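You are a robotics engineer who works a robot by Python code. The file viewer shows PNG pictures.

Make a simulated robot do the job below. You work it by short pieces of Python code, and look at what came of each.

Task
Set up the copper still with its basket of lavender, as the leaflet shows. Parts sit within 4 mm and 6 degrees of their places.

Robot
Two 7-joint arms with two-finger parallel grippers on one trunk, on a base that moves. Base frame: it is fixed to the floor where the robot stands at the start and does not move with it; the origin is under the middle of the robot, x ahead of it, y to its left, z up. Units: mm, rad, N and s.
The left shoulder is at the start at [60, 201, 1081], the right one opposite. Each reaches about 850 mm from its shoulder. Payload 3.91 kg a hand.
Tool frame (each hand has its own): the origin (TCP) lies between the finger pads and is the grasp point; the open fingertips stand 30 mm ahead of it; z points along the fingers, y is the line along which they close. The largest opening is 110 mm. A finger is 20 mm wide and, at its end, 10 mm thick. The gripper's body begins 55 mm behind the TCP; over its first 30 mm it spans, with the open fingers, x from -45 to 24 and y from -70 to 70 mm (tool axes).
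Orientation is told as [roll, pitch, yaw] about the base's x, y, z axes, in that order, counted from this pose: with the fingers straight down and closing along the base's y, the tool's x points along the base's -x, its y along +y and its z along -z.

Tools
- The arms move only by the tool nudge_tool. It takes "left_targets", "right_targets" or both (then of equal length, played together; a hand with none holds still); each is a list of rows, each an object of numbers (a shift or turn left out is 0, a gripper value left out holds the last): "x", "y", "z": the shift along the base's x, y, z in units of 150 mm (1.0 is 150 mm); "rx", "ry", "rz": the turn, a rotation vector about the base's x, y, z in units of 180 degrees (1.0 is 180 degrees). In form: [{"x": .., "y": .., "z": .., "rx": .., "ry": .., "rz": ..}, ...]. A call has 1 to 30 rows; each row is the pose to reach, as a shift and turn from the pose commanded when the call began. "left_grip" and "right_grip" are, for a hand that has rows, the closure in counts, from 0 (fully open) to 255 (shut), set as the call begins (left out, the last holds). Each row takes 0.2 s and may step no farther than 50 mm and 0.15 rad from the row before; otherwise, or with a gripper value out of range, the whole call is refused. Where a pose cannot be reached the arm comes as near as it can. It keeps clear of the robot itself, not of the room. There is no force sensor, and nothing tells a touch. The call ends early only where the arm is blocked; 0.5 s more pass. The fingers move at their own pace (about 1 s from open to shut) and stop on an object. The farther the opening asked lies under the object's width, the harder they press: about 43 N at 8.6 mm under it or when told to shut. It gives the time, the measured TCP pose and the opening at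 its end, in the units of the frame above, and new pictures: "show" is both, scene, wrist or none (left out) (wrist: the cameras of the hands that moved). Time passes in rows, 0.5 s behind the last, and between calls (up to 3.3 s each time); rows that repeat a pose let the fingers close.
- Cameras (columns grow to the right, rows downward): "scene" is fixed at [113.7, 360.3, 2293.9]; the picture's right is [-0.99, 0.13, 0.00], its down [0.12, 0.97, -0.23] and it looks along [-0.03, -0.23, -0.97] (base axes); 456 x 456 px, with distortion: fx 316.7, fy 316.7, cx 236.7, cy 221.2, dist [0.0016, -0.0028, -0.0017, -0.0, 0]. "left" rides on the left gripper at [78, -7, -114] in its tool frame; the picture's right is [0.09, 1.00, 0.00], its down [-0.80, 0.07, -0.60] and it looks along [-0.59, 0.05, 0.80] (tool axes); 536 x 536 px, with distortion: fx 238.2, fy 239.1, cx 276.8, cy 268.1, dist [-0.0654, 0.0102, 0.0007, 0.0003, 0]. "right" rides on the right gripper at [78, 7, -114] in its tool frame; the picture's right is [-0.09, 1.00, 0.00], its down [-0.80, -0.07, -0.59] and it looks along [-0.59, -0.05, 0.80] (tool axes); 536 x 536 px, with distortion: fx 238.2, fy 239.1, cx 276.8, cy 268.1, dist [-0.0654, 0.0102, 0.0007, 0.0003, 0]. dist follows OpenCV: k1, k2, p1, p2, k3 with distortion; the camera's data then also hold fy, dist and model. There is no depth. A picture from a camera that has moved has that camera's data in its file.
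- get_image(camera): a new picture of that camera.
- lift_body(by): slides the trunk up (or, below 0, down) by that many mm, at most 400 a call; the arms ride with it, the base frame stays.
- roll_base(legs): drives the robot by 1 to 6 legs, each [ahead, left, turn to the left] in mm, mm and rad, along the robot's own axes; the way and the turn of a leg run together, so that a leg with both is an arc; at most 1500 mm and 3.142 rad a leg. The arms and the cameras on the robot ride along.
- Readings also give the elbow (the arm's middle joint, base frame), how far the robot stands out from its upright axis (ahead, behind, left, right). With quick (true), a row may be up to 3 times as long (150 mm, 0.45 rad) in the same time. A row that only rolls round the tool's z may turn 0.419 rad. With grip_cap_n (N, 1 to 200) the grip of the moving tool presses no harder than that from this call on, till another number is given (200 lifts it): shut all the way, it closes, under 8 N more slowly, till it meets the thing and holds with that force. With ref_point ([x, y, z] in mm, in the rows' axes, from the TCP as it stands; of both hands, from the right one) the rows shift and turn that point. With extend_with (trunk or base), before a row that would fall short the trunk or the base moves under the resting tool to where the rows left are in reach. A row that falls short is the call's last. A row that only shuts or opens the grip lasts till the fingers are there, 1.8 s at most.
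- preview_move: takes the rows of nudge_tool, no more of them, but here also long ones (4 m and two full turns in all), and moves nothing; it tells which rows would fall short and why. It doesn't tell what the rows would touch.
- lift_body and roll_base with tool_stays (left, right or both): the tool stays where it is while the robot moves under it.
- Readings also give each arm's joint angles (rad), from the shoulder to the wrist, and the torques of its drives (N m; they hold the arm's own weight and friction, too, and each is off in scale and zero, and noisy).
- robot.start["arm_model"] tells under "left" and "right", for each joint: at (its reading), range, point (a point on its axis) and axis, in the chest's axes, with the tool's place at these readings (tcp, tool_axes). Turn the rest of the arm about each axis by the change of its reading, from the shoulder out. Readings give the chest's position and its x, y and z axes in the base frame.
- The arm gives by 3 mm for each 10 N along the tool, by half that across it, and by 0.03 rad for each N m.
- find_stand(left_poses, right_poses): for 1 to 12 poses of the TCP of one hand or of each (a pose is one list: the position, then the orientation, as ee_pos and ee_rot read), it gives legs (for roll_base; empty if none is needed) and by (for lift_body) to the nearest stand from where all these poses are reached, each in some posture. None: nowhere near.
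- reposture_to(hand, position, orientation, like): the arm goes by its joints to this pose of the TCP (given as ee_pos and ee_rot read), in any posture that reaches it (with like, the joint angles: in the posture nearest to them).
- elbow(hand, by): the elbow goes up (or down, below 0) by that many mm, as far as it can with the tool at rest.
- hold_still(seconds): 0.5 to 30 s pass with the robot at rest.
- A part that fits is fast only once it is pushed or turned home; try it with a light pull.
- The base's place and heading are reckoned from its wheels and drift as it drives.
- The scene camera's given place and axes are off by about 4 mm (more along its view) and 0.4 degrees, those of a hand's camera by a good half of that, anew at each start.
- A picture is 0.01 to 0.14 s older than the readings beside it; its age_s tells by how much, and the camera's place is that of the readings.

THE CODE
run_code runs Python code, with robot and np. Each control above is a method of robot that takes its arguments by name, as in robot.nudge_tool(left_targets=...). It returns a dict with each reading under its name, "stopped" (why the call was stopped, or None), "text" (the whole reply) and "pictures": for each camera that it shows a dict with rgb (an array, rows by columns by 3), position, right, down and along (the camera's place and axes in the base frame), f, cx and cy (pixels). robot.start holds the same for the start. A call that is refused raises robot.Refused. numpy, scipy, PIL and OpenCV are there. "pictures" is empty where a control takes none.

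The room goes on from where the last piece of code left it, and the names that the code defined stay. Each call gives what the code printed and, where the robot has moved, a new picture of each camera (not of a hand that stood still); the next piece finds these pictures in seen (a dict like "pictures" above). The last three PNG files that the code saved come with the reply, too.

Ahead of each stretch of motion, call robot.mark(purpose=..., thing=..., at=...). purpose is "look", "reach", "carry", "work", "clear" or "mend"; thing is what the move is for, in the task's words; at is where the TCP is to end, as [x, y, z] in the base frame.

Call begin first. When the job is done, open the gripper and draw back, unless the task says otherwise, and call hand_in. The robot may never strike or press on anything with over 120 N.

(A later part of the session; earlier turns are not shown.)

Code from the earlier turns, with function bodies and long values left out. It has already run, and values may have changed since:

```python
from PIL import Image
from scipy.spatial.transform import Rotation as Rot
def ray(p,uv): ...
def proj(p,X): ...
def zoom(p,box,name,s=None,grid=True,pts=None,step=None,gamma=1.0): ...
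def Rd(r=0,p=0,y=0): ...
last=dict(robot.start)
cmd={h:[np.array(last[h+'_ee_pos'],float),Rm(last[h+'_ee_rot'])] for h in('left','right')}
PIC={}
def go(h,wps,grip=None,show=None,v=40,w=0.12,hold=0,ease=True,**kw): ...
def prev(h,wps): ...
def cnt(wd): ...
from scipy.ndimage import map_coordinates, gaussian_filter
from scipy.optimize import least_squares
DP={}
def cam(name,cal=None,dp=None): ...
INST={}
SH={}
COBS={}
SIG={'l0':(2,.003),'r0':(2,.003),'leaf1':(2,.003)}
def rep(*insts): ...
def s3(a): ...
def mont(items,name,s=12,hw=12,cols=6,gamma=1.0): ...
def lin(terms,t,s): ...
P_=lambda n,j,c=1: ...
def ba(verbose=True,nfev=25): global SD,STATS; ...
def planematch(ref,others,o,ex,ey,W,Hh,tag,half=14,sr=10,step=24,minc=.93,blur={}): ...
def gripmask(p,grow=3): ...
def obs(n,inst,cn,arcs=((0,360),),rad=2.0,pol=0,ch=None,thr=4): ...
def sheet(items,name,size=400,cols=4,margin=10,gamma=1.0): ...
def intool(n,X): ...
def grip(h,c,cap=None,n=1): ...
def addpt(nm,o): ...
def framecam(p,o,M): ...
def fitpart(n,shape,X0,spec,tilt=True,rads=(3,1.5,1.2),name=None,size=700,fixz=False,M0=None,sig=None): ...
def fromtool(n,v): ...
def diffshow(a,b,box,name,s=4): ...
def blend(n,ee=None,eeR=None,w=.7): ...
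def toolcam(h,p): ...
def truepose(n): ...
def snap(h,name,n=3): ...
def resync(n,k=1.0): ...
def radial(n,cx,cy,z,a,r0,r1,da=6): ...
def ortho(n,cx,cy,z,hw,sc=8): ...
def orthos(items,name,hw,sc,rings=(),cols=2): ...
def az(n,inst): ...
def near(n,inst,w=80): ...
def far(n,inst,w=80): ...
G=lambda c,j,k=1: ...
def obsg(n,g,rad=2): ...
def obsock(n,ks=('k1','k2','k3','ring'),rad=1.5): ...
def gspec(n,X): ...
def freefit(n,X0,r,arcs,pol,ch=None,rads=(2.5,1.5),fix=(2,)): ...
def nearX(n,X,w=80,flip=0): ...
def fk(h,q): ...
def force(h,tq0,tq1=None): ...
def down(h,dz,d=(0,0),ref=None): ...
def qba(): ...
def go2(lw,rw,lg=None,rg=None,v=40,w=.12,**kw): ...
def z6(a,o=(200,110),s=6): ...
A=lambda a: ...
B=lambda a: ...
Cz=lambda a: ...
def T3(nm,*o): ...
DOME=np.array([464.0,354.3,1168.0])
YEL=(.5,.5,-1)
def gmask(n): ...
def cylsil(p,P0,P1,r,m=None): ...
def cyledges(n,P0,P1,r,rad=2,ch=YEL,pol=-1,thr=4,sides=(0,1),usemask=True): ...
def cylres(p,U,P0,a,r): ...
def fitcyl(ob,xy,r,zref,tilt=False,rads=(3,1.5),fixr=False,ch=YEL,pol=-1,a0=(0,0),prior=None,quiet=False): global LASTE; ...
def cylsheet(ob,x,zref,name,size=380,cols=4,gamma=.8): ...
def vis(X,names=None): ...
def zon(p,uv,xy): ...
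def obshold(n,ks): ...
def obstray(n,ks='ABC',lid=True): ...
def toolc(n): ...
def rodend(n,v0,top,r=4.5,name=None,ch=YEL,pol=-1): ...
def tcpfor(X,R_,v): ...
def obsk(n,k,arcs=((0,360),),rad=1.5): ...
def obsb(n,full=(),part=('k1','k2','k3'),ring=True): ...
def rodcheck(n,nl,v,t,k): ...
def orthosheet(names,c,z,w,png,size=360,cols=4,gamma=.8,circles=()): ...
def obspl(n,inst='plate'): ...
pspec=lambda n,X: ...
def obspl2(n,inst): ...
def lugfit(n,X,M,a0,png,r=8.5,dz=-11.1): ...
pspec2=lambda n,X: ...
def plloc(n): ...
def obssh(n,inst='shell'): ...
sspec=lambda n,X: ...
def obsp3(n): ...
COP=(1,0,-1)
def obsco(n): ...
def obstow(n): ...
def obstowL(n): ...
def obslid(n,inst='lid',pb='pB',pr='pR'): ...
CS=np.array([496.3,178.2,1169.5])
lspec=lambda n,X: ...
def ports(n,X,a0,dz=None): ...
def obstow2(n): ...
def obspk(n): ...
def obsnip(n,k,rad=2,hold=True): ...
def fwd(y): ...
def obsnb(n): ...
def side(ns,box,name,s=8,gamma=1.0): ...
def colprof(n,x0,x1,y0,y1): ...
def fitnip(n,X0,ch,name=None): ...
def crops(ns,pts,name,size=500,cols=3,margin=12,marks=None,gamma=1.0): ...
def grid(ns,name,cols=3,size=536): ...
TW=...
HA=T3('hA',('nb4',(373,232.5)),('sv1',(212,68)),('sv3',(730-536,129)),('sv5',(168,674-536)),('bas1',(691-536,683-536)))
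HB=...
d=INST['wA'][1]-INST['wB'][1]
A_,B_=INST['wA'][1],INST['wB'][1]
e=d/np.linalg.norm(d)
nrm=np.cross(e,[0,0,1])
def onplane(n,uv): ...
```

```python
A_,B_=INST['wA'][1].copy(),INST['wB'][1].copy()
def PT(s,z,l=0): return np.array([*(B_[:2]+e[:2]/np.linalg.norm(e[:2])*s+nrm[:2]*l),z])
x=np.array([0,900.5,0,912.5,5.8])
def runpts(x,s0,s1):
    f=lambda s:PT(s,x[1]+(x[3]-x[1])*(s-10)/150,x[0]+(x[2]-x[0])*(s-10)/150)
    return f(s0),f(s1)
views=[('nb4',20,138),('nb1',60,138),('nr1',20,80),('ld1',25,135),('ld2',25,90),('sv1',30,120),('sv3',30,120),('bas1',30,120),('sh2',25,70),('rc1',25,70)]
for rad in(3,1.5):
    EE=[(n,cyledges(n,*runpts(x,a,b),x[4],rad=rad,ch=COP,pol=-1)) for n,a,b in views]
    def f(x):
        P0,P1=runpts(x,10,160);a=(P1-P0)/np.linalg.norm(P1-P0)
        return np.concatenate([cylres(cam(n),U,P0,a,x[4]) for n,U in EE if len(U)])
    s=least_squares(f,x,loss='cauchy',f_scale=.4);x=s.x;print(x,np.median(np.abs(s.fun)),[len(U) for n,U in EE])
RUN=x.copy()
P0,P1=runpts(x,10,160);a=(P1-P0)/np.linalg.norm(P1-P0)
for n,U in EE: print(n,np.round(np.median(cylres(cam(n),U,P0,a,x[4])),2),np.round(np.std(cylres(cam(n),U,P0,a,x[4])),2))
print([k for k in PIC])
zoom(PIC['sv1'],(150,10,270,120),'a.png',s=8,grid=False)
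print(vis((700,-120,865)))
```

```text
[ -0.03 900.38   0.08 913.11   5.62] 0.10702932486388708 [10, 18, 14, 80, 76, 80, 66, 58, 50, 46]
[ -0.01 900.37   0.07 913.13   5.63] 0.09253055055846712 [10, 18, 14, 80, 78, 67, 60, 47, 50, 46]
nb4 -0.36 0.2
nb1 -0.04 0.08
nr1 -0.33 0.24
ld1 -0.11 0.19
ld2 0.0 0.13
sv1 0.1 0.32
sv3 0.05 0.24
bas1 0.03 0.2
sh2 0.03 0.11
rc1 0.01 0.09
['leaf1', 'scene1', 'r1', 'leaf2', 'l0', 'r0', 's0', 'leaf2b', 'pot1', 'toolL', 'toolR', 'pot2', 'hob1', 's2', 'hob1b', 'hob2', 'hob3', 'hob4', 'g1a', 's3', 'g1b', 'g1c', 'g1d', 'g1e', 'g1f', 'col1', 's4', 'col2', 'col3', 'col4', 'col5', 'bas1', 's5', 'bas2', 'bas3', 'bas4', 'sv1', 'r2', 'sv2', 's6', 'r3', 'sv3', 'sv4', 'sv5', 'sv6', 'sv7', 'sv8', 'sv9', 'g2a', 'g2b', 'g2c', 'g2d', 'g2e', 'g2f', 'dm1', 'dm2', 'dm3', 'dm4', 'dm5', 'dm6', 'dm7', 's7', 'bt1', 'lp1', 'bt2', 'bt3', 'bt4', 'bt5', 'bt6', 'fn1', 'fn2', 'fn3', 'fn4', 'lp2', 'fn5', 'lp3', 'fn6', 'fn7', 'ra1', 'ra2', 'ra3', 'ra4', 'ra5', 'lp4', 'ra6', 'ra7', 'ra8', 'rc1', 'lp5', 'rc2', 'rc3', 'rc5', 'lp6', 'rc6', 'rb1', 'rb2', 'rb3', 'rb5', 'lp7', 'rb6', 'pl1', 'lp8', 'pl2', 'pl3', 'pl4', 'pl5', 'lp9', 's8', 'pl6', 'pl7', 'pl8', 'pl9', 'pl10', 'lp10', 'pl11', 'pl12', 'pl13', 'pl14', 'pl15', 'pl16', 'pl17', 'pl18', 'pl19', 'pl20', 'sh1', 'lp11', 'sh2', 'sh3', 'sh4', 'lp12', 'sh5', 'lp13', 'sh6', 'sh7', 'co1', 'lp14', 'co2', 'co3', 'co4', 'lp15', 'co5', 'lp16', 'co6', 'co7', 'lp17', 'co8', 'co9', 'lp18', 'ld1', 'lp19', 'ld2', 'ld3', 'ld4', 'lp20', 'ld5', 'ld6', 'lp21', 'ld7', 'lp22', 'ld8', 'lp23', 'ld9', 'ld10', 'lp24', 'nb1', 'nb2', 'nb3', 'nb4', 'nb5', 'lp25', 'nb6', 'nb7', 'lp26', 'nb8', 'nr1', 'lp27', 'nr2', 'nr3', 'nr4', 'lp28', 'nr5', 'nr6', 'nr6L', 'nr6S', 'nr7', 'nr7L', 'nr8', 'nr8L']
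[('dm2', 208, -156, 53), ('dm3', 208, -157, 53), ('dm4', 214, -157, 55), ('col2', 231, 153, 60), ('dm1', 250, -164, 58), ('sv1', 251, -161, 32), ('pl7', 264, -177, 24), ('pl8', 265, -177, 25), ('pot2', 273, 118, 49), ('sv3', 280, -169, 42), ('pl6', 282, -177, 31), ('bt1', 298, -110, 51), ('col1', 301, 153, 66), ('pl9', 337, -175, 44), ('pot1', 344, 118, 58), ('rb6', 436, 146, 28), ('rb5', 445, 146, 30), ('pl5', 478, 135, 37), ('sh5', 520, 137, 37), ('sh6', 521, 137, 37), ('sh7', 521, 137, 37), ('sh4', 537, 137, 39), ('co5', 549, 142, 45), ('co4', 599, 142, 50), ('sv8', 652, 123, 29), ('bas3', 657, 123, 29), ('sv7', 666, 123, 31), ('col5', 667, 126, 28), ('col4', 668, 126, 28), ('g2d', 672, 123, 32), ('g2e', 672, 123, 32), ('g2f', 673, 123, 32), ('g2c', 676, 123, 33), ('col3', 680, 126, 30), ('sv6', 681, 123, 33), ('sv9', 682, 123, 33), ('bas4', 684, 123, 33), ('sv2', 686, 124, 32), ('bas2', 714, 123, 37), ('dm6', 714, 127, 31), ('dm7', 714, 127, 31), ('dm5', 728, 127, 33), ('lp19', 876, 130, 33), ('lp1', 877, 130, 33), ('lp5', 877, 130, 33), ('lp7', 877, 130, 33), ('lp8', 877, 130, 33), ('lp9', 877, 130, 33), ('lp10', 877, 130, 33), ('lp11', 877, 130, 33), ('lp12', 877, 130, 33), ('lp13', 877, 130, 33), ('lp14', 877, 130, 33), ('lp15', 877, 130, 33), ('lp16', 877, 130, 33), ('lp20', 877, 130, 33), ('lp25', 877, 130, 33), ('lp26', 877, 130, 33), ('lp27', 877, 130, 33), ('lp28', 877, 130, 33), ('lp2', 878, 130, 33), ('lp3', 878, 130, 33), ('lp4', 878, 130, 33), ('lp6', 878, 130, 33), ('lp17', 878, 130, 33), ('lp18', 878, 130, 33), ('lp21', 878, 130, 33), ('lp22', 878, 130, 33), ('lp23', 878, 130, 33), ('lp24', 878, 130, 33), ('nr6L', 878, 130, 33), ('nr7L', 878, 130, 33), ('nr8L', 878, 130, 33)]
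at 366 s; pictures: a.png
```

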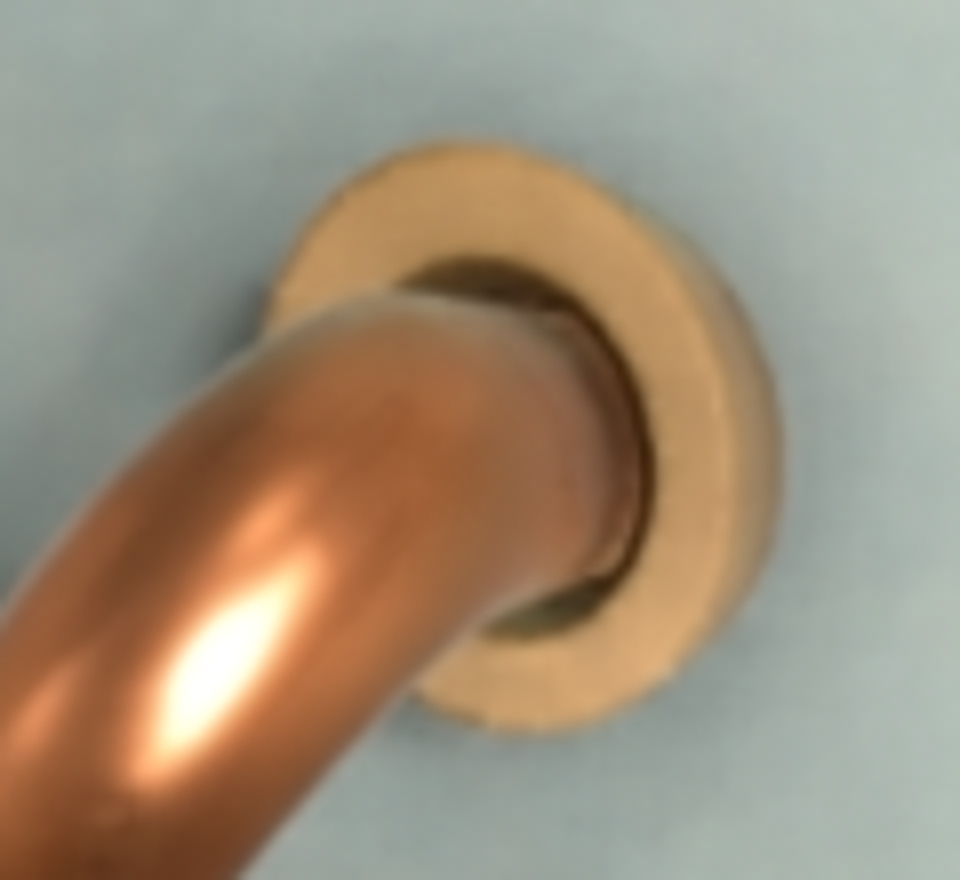

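```python
def ortho(n,c,w,h,s=6,z=861,rot=0):
    p=cam(n);yy,xx=np.mgrid[0:h*s,0:w*s];a=np.radians(rot)
    r_=np.array([np.sin(a),-np.cos(a),0]);d_=np.array([-np.cos(a),-np.sin(a),0])
    X=np.array([c[0],c[1],z])+((xx-w*s/2)/s)[...,None]*r_+((yy-h*s/2)/s)[...,None]*d_
    u=proj(p,X.reshape(-1,3)).reshape(h*s,w*s,2)
    return np.stack([map_coordinates(p['rgb'][...,i].astype(float),[u[...,1],u[...,0]],order=3,mode='constant') for i in range(3)],-1).clip(0,255).astype(np.uint8)
grid(['dm2','col2','pl7','co1','rb1','ra1'],'a.png')
print([ (k,PIC[k]['position']) for k in['leaf1','leaf2','leaf2b']])
Image.fromarray(ortho('leaf2',(790,-220),520,280,s=3,rot=3.5)).save('b.png')
```

```text
[('leaf1', array([ 608.8 ,  -47.36, 1154.53])), ('leaf2', array([ 650.63,  -52.04, 1140.14])), ('leaf2b', array([ 652. ,  -51.2, 1141.6]))]
at 366 s; pictures: a.png, b.png
```

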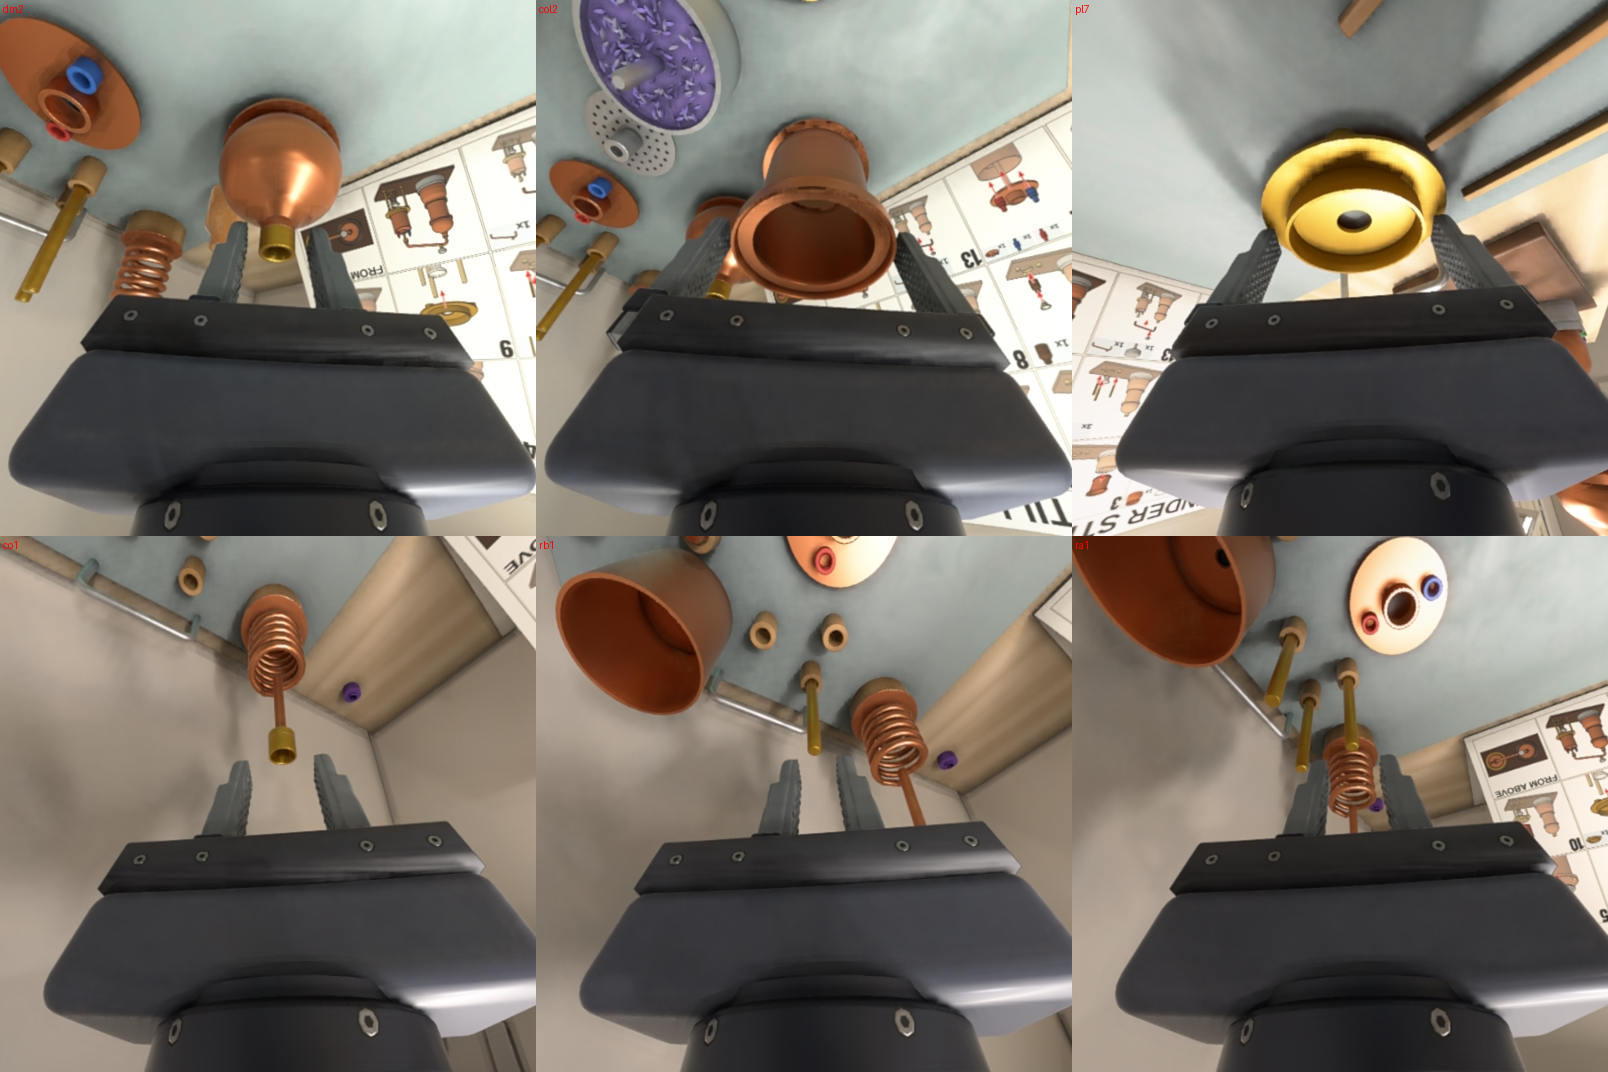

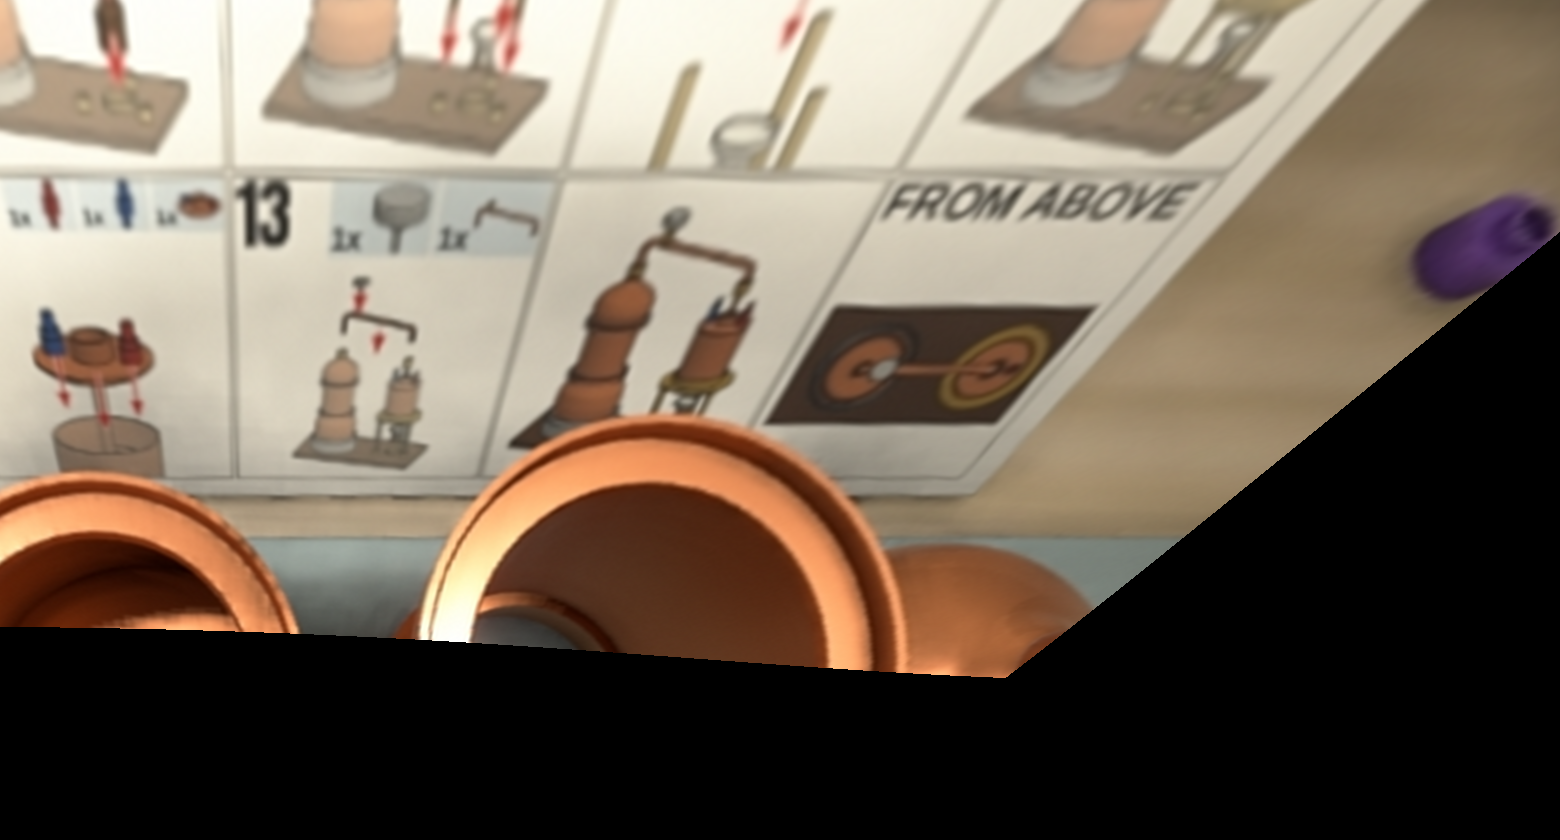

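```python
print(vis(DOME));print(vis(CS));print(DOME,CS,INST['domeH'],INST['coil'])
print({k:v for k,v in SH.items() if k[0] in('dome','coil')})
INST['dsp']=['brass',np.array(DOME,float)];INST['csk']=['brass',np.array(CS,float)]
SH[('brass','in')]=np.array([0,8.9]);SH[('brass','out')]=np.array([0,10.4])
sheet([(n,'dsp') for n in ['dm7','co4','co5','co9','nr8L','lp18']]+[(n,'csk') for n in ['co9','nr8L','lp18','lp27','nb5','nr4']],'a.png',size=260,cols=6)
Image.fromarray(PIC['nr8L']['rgb']).resize((1072,1072),Image.BICUBIC).save('b.png')
```

```text
[('dm6', 149, 175, 29), ('dm7', 149, 175, 28), ('dm5', 164, 176, 36), ('co6', 261, -105, 16), ('co5', 267, -106, 19), ('co4', 297, -105, 32), ('lp26', 308, 159, 36), ('lp1', 309, 160, 36), ('lp27', 309, 160, 36), ('nr7L', 310, 159, 36)]
[('co9', 131, -146, 23), ('co7', 132, -146, 23), ('co8', 133, -146, 24), ('co6', 139, -147, 31), ('co5', 150, -147, 35), ('ld5', 161, -103, 46), ('ld4', 170, -104, 50), ('ld10', 188, -102, 45), ('co4', 197, -146, 52), ('bas2', 243, 122, 31), ('dm6', 257, 130, 16), ('dm7', 257, 131, 15), ('dm5', 265, 131, 21), ('lp1', 414, 135, 25), ('lp5', 414, 135, 25), ('lp10', 414, 135, 25), ('lp14', 414, 135, 25), ('lp15', 414, 135, 25), ('lp16', 414, 135, 25), ('lp19', 414, 135, 25), ('lp2', 415, 135, 25), ('lp3', 415, 135, 25), ('lp4', 415, 135, 25), ('lp7', 415, 135, 25), ('lp8', 415, 135, 25), ('lp9', 415, 135, 25), ('lp11', 415, 135, 25), ('lp12', 415, 135, 25), ('lp13', 415, 135, 25), ('lp17', 415, 135, 25), ('lp18', 415, 135, 25), ('lp20', 415, 135, 25), ('lp21', 415, 135, 25), ('lp22', 415, 135, 25), ('lp23', 415, 135, 25), ('lp24', 415, 135, 25), ('lp25', 415, 135, 25), ('lp26', 415, 135, 25), ('lp27', 415, 135, 25), ('lp28', 415, 135, 25), ('lp6', 416, 135, 25), ('nr6L', 416, 135, 25), ('nr7L', 416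, 135, 25), ('nr8L', 416, 135, 25)]
[ 464.   354.3 1168. ] [ 496.3  178.2 1169.5] ['dome', array([ 464. ,  354.3, 1168. ])] ['coil', array([ 704.27, -438.08,  891.02])]
{('dome', 'top'): array([ 0.44, 10.47]), ('dome', 'bb'): array([-14.98,  11.44]), ('dome', 'foot'): array([-87.42,  44.8 ]), ('dome', 'in'): array([-0.  ,  8.91]), ('coil', 'disc'): array([ 0.  , 35.72]), ('coil', 'hold'): array([-29.02,  33.76]), ('coil', 'stop'): array([167.26,   9.6 ]), ('coil', 'sbot'): array([147.26,   9.6 ])}
at 366 s; pictures: a.png, b.png
```

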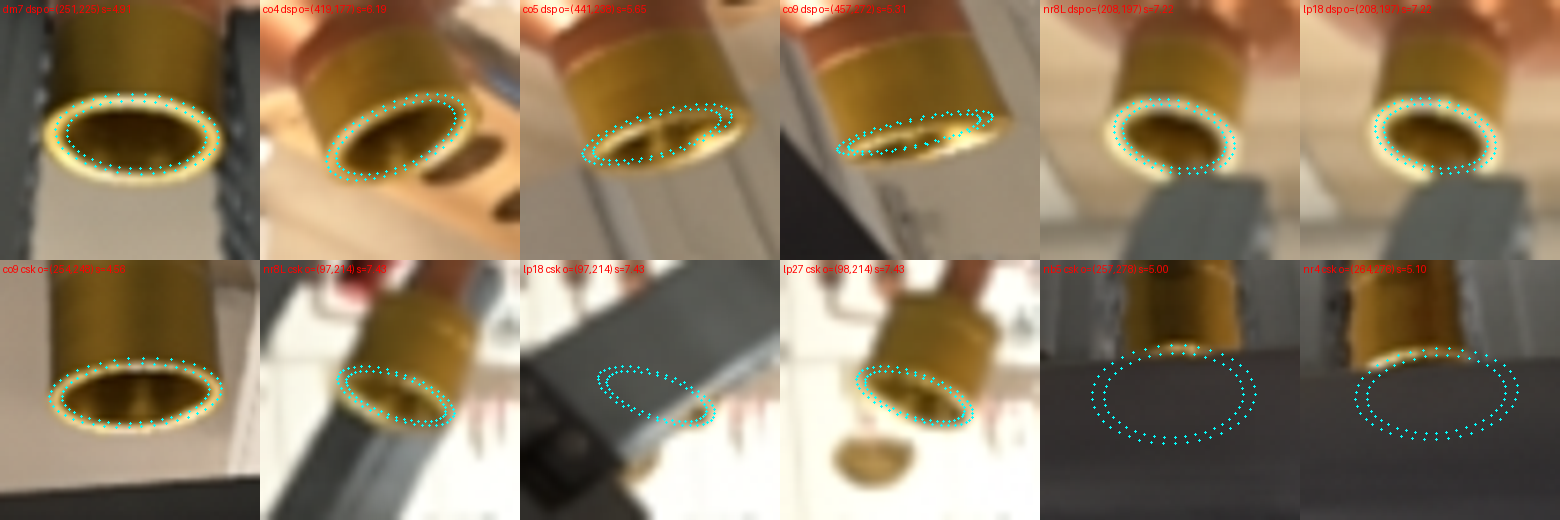

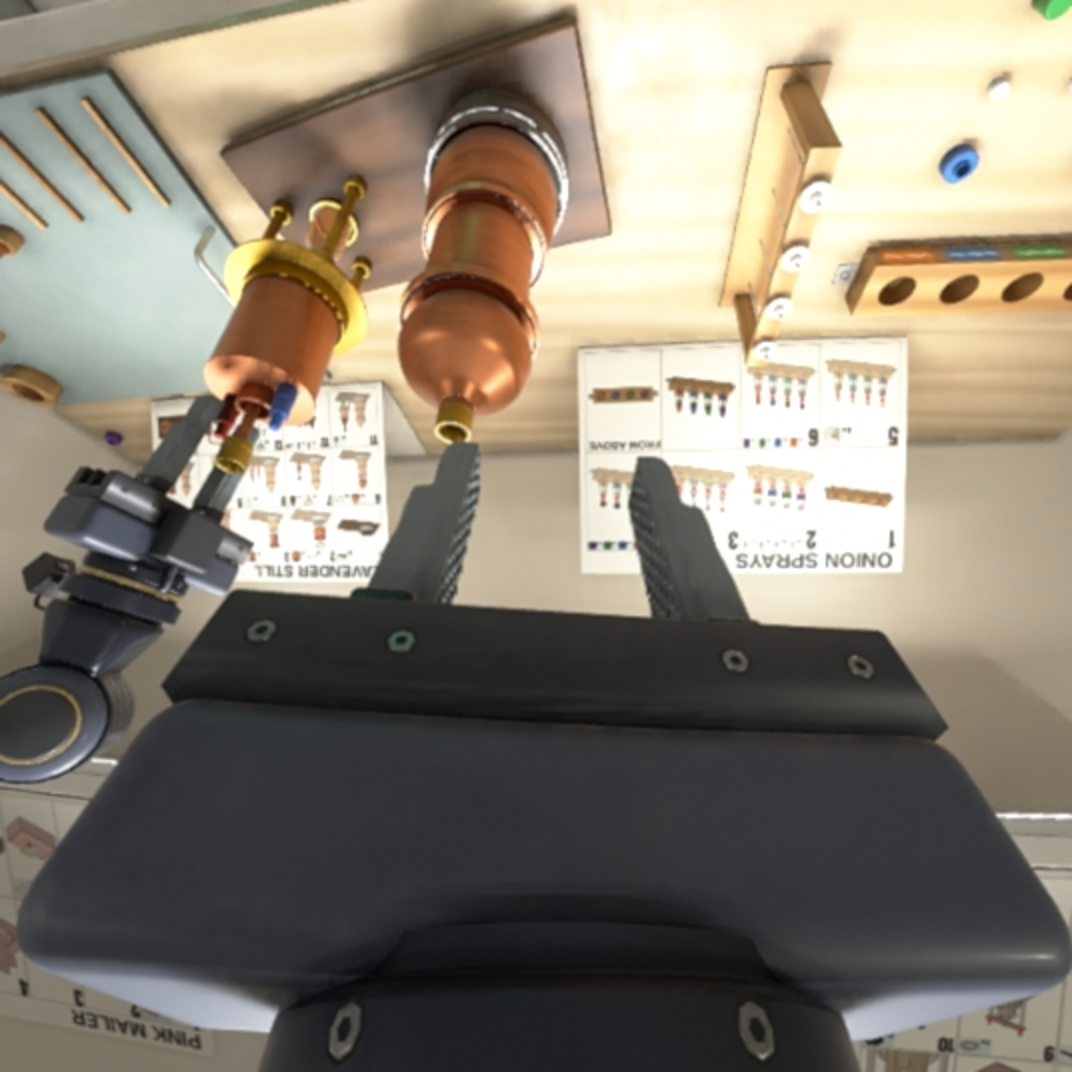

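```python
INST['dsp'][1]=np.array([464.3,355.3,1169.3]);INST['csk'][1]=np.array([496.3,178.2,1170.]);SH[('brass','in')]=np.array([0,8.3]);SH[('brass','bot')]=np.array([-15.,10.4])
for it in range(3):
    rad=(2.5,1.5,1.2)[it]
    for n,k in [('dm7','dsp'),('co4','dsp'),('co5','dsp'),('nr8L','dsp'),('lp27','dsp'),('co9','csk'),('lp27','csk'),('ld10','csk'),('ld5','csk')]:
        obs(n,k,'in',arcs=near(n,k,55),pol=1,rad=rad)
        obs(n,k,'out',arcs=far(n,k,80),pol=-1,rad=rad,ch=YEL)
    qba()
for k in('dsp','csk'):print(k,INST[k][1],SD[('in',k)])
print({k:v for k,v in SH.items() if k[0]=='brass'})
d=INST['dsp'][1]-INST['csk'][1];print(np.linalg.norm(d),np.degrees(np.arctan2(d[1],d[0])))
sheet([(n,'dsp') for n in ['dm7','co4','co5','co9','nr8L','lp27']]+[(n,'csk') for n in ['co9','nr8L','ld5','lp27','ld10','dm7']],'a.png',size=260,cols=6)
```

```text
few edges nr8L dsp out
few edges lp27 dsp out
few edges ld5 csk in
few edges nr8L dsp out
few edges lp27 dsp out
few edges ld5 csk in
few edges nr8L dsp out
few edges lp27 dsp out
few edges ld5 csk in
dsp [ 463.01  354.21 1170.22] [0.29 0.27 0.44]
csk [ 496.48  178.19 1170.32] [0.19 0.22 0.42]
{('brass', 'in'): array([0.  , 9.21]), ('brass', 'out'): array([ 0.  , 10.57]), ('brass', 'bot'): array([-15. ,  10.4])}
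179.1695811348489 100.76803234810752
at 366 s; pictures: a.png
```

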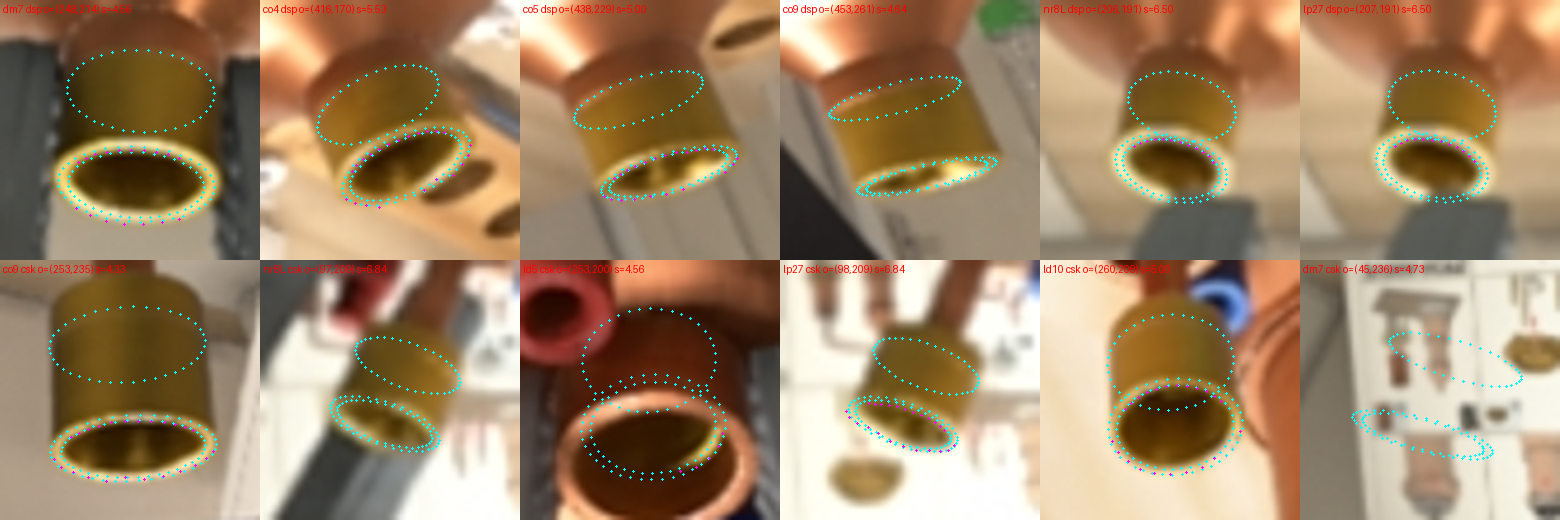

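```python
for k in [k for k in COBS if k[1]=='dsp' or (k[0]=='ld5' and k[1]=='csk')]: del COBS[k]
qba()
xd=fitcyl([(n,1157,1168) for n in ['co4','co5','co6','co9','nr8L','lp27']],(463.5,355),11.3,1170)
xc=fitcyl([(n,1153,1168) for n in ['co9','lp27','ld10','nr8L']],(496.4,178.2),10.4,1170)
INST['dsp']=['spout',np.array([xd[0],xd[1],1170.])];SH[('spout','in')]=np.array([0,9.]);SH[('spout','out')]=np.array([0,11.3])
for it in range(2):
    rad=(2,1.3)[it]
    for n in ['dm7','co4','co5','nr8L','lp27']:
        obs(n,'dsp','in',arcs=near(n,'dsp',55),pol=1,rad=rad)
        if n in('dm7','co5'): obs(n,'dsp','out',arcs=far(n,'dsp',80),pol=-1,rad=rad,ch=YEL)
        if n in('dm7','nr8L','lp27'): obs(n,'dsp','out',arcs=((0,360),) if n=='dm7' else near(n,'dsp',60),pol=-1,rad=rad)
    qba()
for k in('dsp','csk'):print(k,INST[k][1],SD[('in',k)])
print({k:v for k,v in SH.items() if k[0] in('brass','spout')})
d=INST['dsp'][1]-INST['csk'][1];print(np.linalg.norm(d),np.degrees(np.arctan2(d[1],d[0])))
sheet([(n,'dsp') for n in ['dm7','co4','co5','co9','nr8L','lp27']],'a.png',size=260,cols=6)
print(INST['hob'],INST['potH'],INST['colH'],INST['ring'],INST['plate3'],INST['shell2'])
```

```text
cyl xy [463.03 355.15] tilt/100 [ 0. -0.] r 10.56 sd [0.1  0.16 0.   0.   0.26] n [4, 10, 9, 5, 9, 9] med 0.18
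cyl xy [496.63 178.69] tilt/100 [-0.  0.] r 9.55 sd [0.11 0.08 0.   0.   0.16] n [17, 10, 8, 10] med 0.07
dsp [ 463.16  354.44 1170.02] [0.3  0.25 0.47]
csk [ 496.45  178.18 1170.5 ] [0.2  0.23 0.45]
{('brass', 'in'): array([-0.  ,  9.11]), ('brass', 'out'): array([-0.29, 10.47]), ('brass', 'bot'): array([-15. ,  10.4]), ('spout', 'in'): array([0.  , 9.38]), ('spout', 'out'): array([-0.5 , 11.32])}
179.3784900175347 100.69345431499681
['hob', array([463.07, 354.99, 912.76])] ['pot', array([462.77, 354.13, 991.72])] ['col', array([ 463.07,  353.69, 1084.22])] ['ring', array([497.84, 178.31, 877.77])] ['plate', array([497.1 , 178.61, 997.05])] ['shell', array([ 496.38,  178.6 , 1097.8 ])]
at 366 s; pictures: a.png
```

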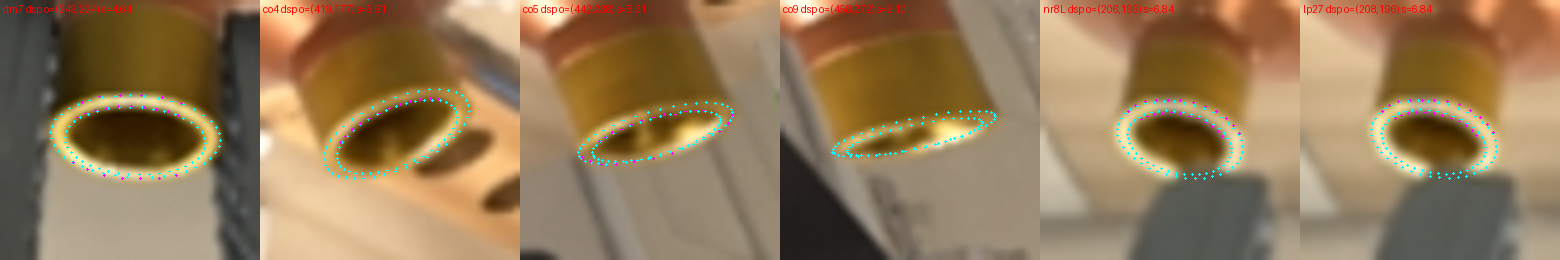

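```python
DS=np.array([463.1,354.7,1170.2]);CS=np.array([496.5,178.3,1170.3])
for n in ['ld1','ld2','nr1']:
    t,M=truepose(n);p_,M_,pts,axs=fk('right',PIC[n]['q']);print(n,t,Rot.from_matrix(M@Rd(0,0,0).T).as_euler('xyz',degrees=True),pts[3],pts[5],PIC[n]['q'])
SG=83.
G=PT(SG,RUN[1]+(RUN[3]-RUN[1])*(SG-10)/150);print(G)
Rg=Rd(0,-20,93.5);Rp=Rd(0,-20,100.7)
ep=(DS-CS);ep[2]=0;ep/=np.linalg.norm(ep)
GP=CS+ep*(SG-.25);GP[2]=1170+8+44;print(GP)
prev('right',[((505,138,1190),None),((500,40,1170),None),(G+[0,-12,55],Rg),(G,None),(G+[0,0,60],None),((490,-100,1150),None),((490,60,1245),Rp),(GP+[0,0,20],None),(GP,None),(GP-[0,0,35],None)])
```

```text
ld1 [ 576.15 -340.6   944.94] [ -0.2  -15.05  69.99] [ 247.72 -399.01  198.66] [ 495.11 -389.29    8.71] [0.559, 0.721, 0.272, 1.503, -0.332, 0.836, -1.389]
ld2 [ 575.99 -341.42  902.38] [ -0.18 -14.99  69.97] [ 263.64 -405.07  175.34] [ 495.18 -389.64  -33.28] [0.572, 0.806, 0.251, 1.497, -0.354, 0.754, -1.4]
nr1 [ 417.15 -346.04  944.99] [ -0.14 -12.3   19.9 ] [ 165.25 -351.22  283.8 ] [ 314.83 -359.91   10.07] [0.393, 0.349, -0.145, 2.18, -0.278, 0.311, -0.653]
[ 491.11 -307.76  906.58]
[ 481.11  259.61 1222.  ]
every row is in reach
at 366 s; pictures: scene
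```

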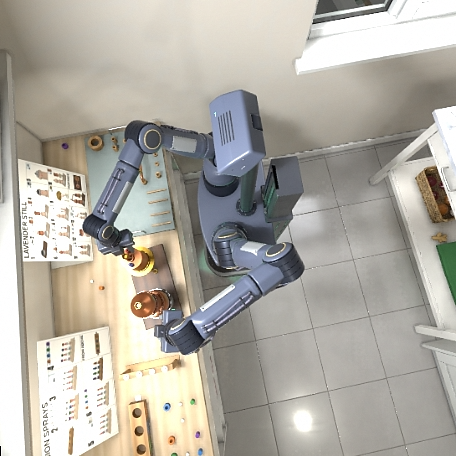

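```python
robot.mark(purpose="clear",thing="red nipple",at=[511,108,1160])
go('right',[((510.5,108,1160),None,22)],ease=False)
robot.mark(purpose="reach",thing="pipe",at=[round(float(v),1) for v in G])
go('right',[((508,50,1150),None),(G+[0,-8,70],Rg),(G+[0,-2,10],None,22)],grip=cnt(34))
snap('right','pp1')
obs('pp1','wB','in',arcs=near('pp1','wB',60),pol=1,rad=3)
sheet([('pp1','wB')],'a.png',size=500)
```

```text
right pos [ 513.3  107.8 1160. ] rpy° [ -0.11 -12.03 101.76] w 26.3 err [ 2.8 -0.2  0. ] | q [-0.46, 0.78, 0.39, 1.24, -0.36, 1.31, -0.88] elbow [334.2, -183.3, 1399.2] chest [60.7, 1.0, 1137.4] stopped None t 366.8
right pos [ 491.3 -309.9  918. ] rpy° [ -0.4  -19.88  93.91] w 34.6 err [ 0.19 -0.14  1.42] | q [0.65, 0.67, 0.28, 1.76, -0.26, 0.76, -1.87] elbow [287.4, -410.9, 1340.7] chest [60.3, -0.8, 1136.2] stopped None t 371.1
pp1 true-cmd [ 0.28 -1.11  1.22] rot [-1.17 -6.33  4.49] tq [-3.95, -13.63, 3.13, -2.71, 0.24, 0.17, 0.06]
at 371 s; pictures: scene, right, a.png
```

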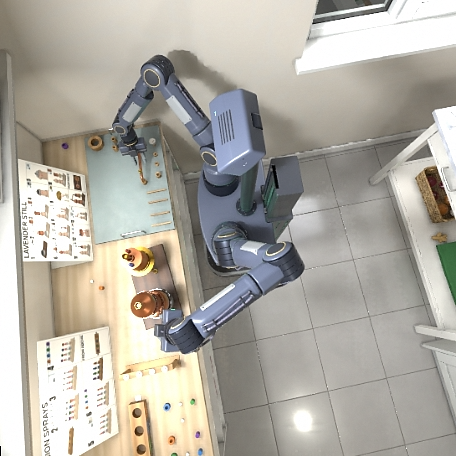

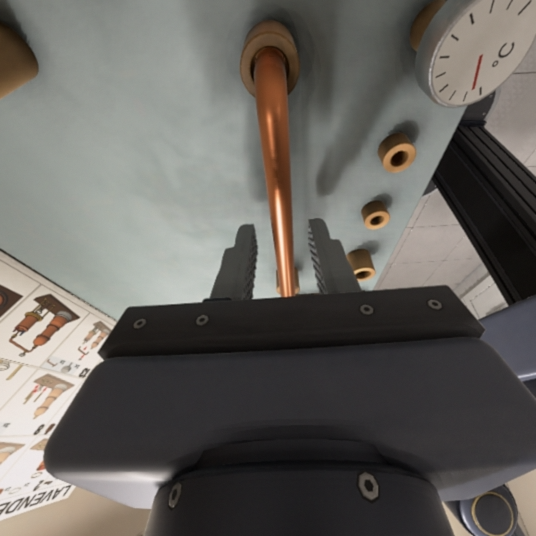

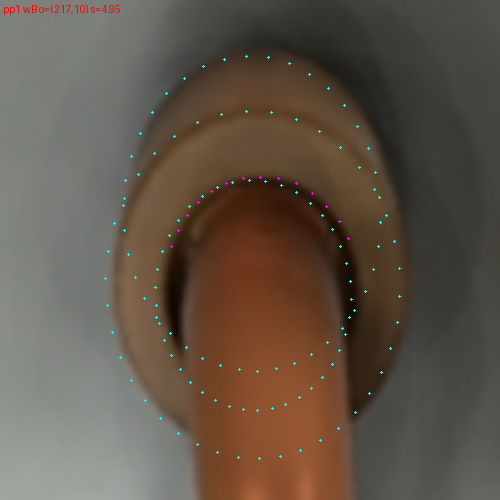

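```python
for rad in(3,1.5):
    obs('pp1','wB','in',arcs=near('pp1','wB',80),pol=1,rad=rad)
    a=az('pp1','wB');obs('pp1','wB','out',arcs=((a+70,a+130),(a-130,a-70)),pol=-1,rad=rad,ch=COP)
    obs('pp1','wB','bot',arcs=near('pp1','wB',50),pol=-1,rad=rad,ch=COP)
    for k in('nB','nR'): obs('pp1',k,'htop',arcs=far('pp1',k,80),pol=-1,rad=rad,ch=COP)
    qba()
t,M=truepose('pp1');print(t,Rot.from_matrix(M@Rd(0,0,0).T).as_euler('xyz',degrees=True))
A_,B_=INST['wA'][1].copy(),INST['wB'][1].copy();print(A_,B_)
def fitrun(n,P0,P1,r=5.62,rads=(4,1.5)):
    # lateral offsets of both ends of the seen stretch
    p=cam(n);a=(P1-P0)/np.linalg.norm(P1-P0);l=np.cross(a,[0,0,1]);l/=np.linalg.norm(l);up=np.cross(l,a);x=np.zeros(4)
    E=lambda x:(P0+l*x[0]+up*x[2],P1+l*x[1]+up*x[3])
    for rad in rads:
        U=cyledges(n,*E(x),r,rad=rad,ch=COP,pol=-1)
        def f(x):
            Q0,Q1=E(x);return np.r_[cylres(p,U,Q0,(Q1-Q0)/np.linalg.norm(Q1-Q0),r),x[2:]*1.0]
        s=least_squares(f,x,loss='cauchy',f_scale=.4);x=s.x
    print('run lateral',x[:2],'up',x[2:],'n',len(U),'med',round(float(np.median(np.abs(s.fun))),2));return E(x)
Q0,Q1=fitrun('pp1',*runpts(RUN,20,90))
print(intool('pp1',Q0),intool('pp1',Q1),intool('pp1',G))
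sheet([('pp1','wB'),('pp1','nB'),('pp1','nR'),('pp1','th')],'a.png',size=380)
```

```text
[ 492.   -310.59  917.48] [ -0.44 -19.92  93.9 ]
[ 485.19 -210.91  884.04] [ 496.14 -390.63  884.16]
run lateral [0.02 0.04] up [ 2.94 -3.51] n 80 med 0.09
[61.31  1.1  -8.05] [-4.85  0.73 16.43] [ 1.    0.78 11.22]
at 371 s; pictures: a.png
```

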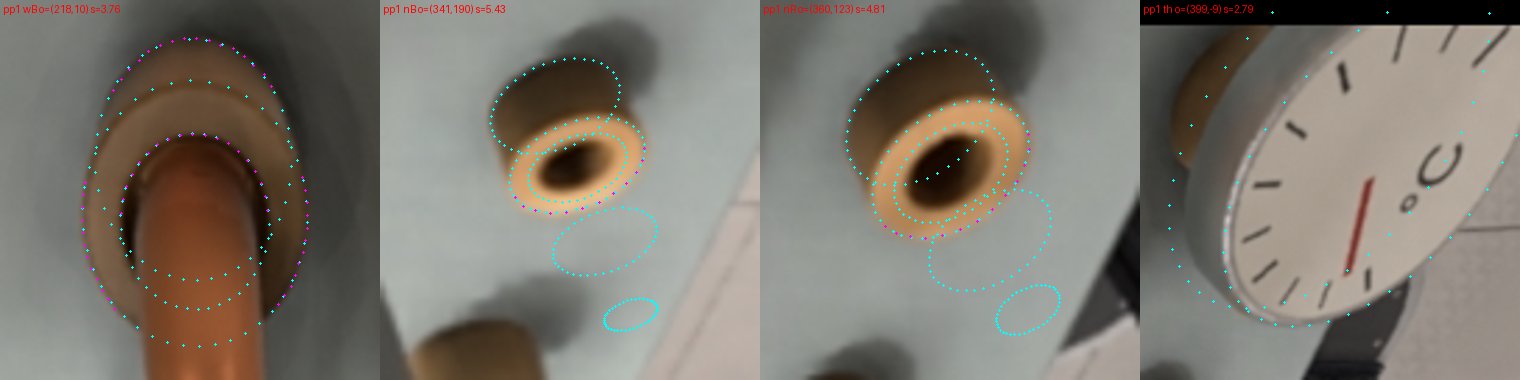

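```python
t,M=truepose('pp1');G=PT(SG,RUN[1]+(RUN[3]-RUN[1])*(SG-10)/150)
Rc=Rd(0,-20,93.5)@M.T@cmd['right'][1]
go('right',[(cmd['right'][0]+G-t,Rc,8)],ease=False)
tq0=last['right_joint torques']
grip('right',255,cap=16)
force('right',tq0)
snap('right','pp2')
for rad in(3,1.5):
    obs('pp2','wB','in',arcs=near('pp2','wB',80),pol=1,rad=rad)
    a=az('pp2','wB');obs('pp2','wB','out',arcs=((a+70,a+130),(a-130,a-70)),pol=-1,rad=rad,ch=COP)
    obs('pp2','wB','bot',arcs=near('pp2','wB',50),pol=-1,rad=rad,ch=COP)
    for k in('nB','nR'): obs('pp2',k,'htop',arcs=far('pp2',k,80),pol=-1,rad=rad,ch=COP)
    qba()
t,M=truepose('pp2');print(t,Rot.from_matrix(M@Rd(0,0,0).T).as_euler('xyz',degrees=True))
Q0,Q1=fitrun('pp2',*runpts(RUN,20,75));print(intool('pp2',Q0),intool('pp2',Q1),intool('pp2',G))
side(['pp1','pp2'],(225,0,325,120),'a.png',s=7,gamma=.7)
```

```text
right pos [ 491.2 -307.   902.9] rpy° [  0.11 -20.05  93.05] w 34.6 err [ 1.01 -0.04 -2.78] | q [0.64, 0.7, 0.27, 1.75, -0.27, 0.74, -1.85] elbow [296.4, -408.7, 1335.2] chest [60.3, -0.9, 1136.2] stopped None t 371.9
right pos [ 490.8 -307.2  906.1] rpy° [  0.57 -20.17  93.05] w 11.3 err [ 0.61 -0.24  0.42] | q [0.64, 0.7, 0.27, 1.75, -0.27, 0.75, -1.85] elbow [296.4, -408.7, 1335.2] chest [60.3, -0.9, 1136.2] stopped None t 374.1
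force on tool ~ [ 0.1  0.2 -1.1] moment [-0.12 -0.08 -0.02]
pp2 true-cmd [ 0.53 -0.81  0.3 ] rot [ 0.95  3.11 -0.83] tq [-4.01, -13.75, 3.37, -2.98, 0.32, 0.31, 0.05]
[ 491.63 -307.79  905.37] [  0.54 -20.13  93.01]
run lateral [0.39 0.64] up [2.37 0.03] n 42 med 0.07
[ 59.92  -0.18 -20.06] [ 7.28 -0.16 -3.26] [-0.45  0.55 -1.11]
at 374 s; pictures: scene, right, a.png
```

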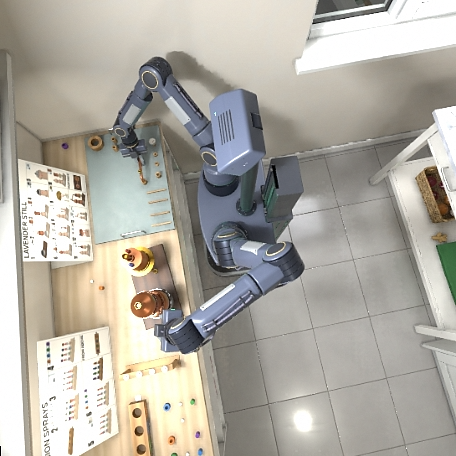

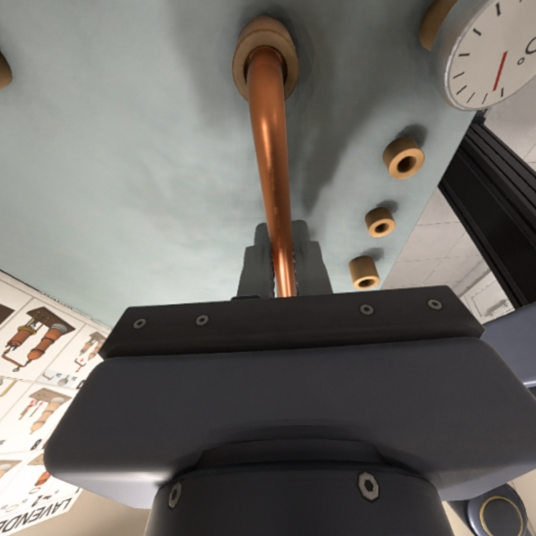

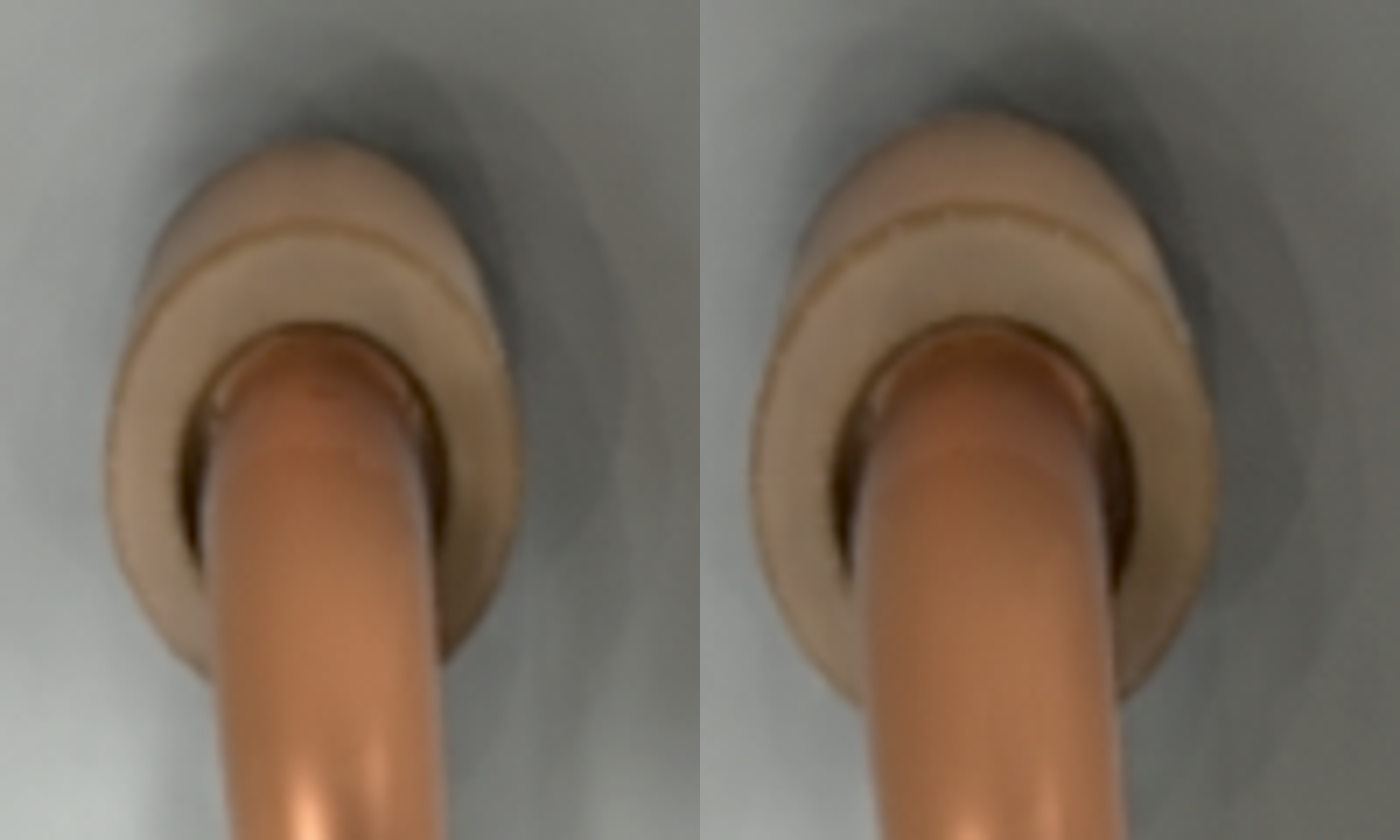

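```python
robot.mark(purpose="carry",thing="pipe",at=[481,259.5,1199])
p0=cmd['right'][0].copy()
go('right',[(p0+[0,0,24],None,9),(p0+[0,0,50],None,16)])
force('right',tq0)
snap('right','pp3')
side(['pp2','pp3'],(225,0,325,120),'a.png',s=7,gamma=.7)
diffshow('pp2','pp3',(200,0,360,300),'b.png',s=3)
```

```text
right pos [ 492.  -307.7  955.6] rpy° [  0.57 -20.17  93.05] w 11.3 err [ 1.81 -0.74 -0.08] | q [0.63, 0.59, 0.3, 1.75, -0.23, 0.86, -1.84] elbow [271.5, -399.4, 1365.3] chest [60.3, -0.9, 1136.2] stopped None t 375.8
force on tool ~ [-2.8  0.8  0.2] moment [-0.38 -0.65 -0.21]
pp3 true-cmd [ 2.04 -1.23 -0.17] rot [-0.15  2.45 -0.43] tq [-3.97, -12.64, 3.53, -3.64, 0.38, 0.36, 0.06]
at 376 s; pictures: scene, right, a.png, b.png
```

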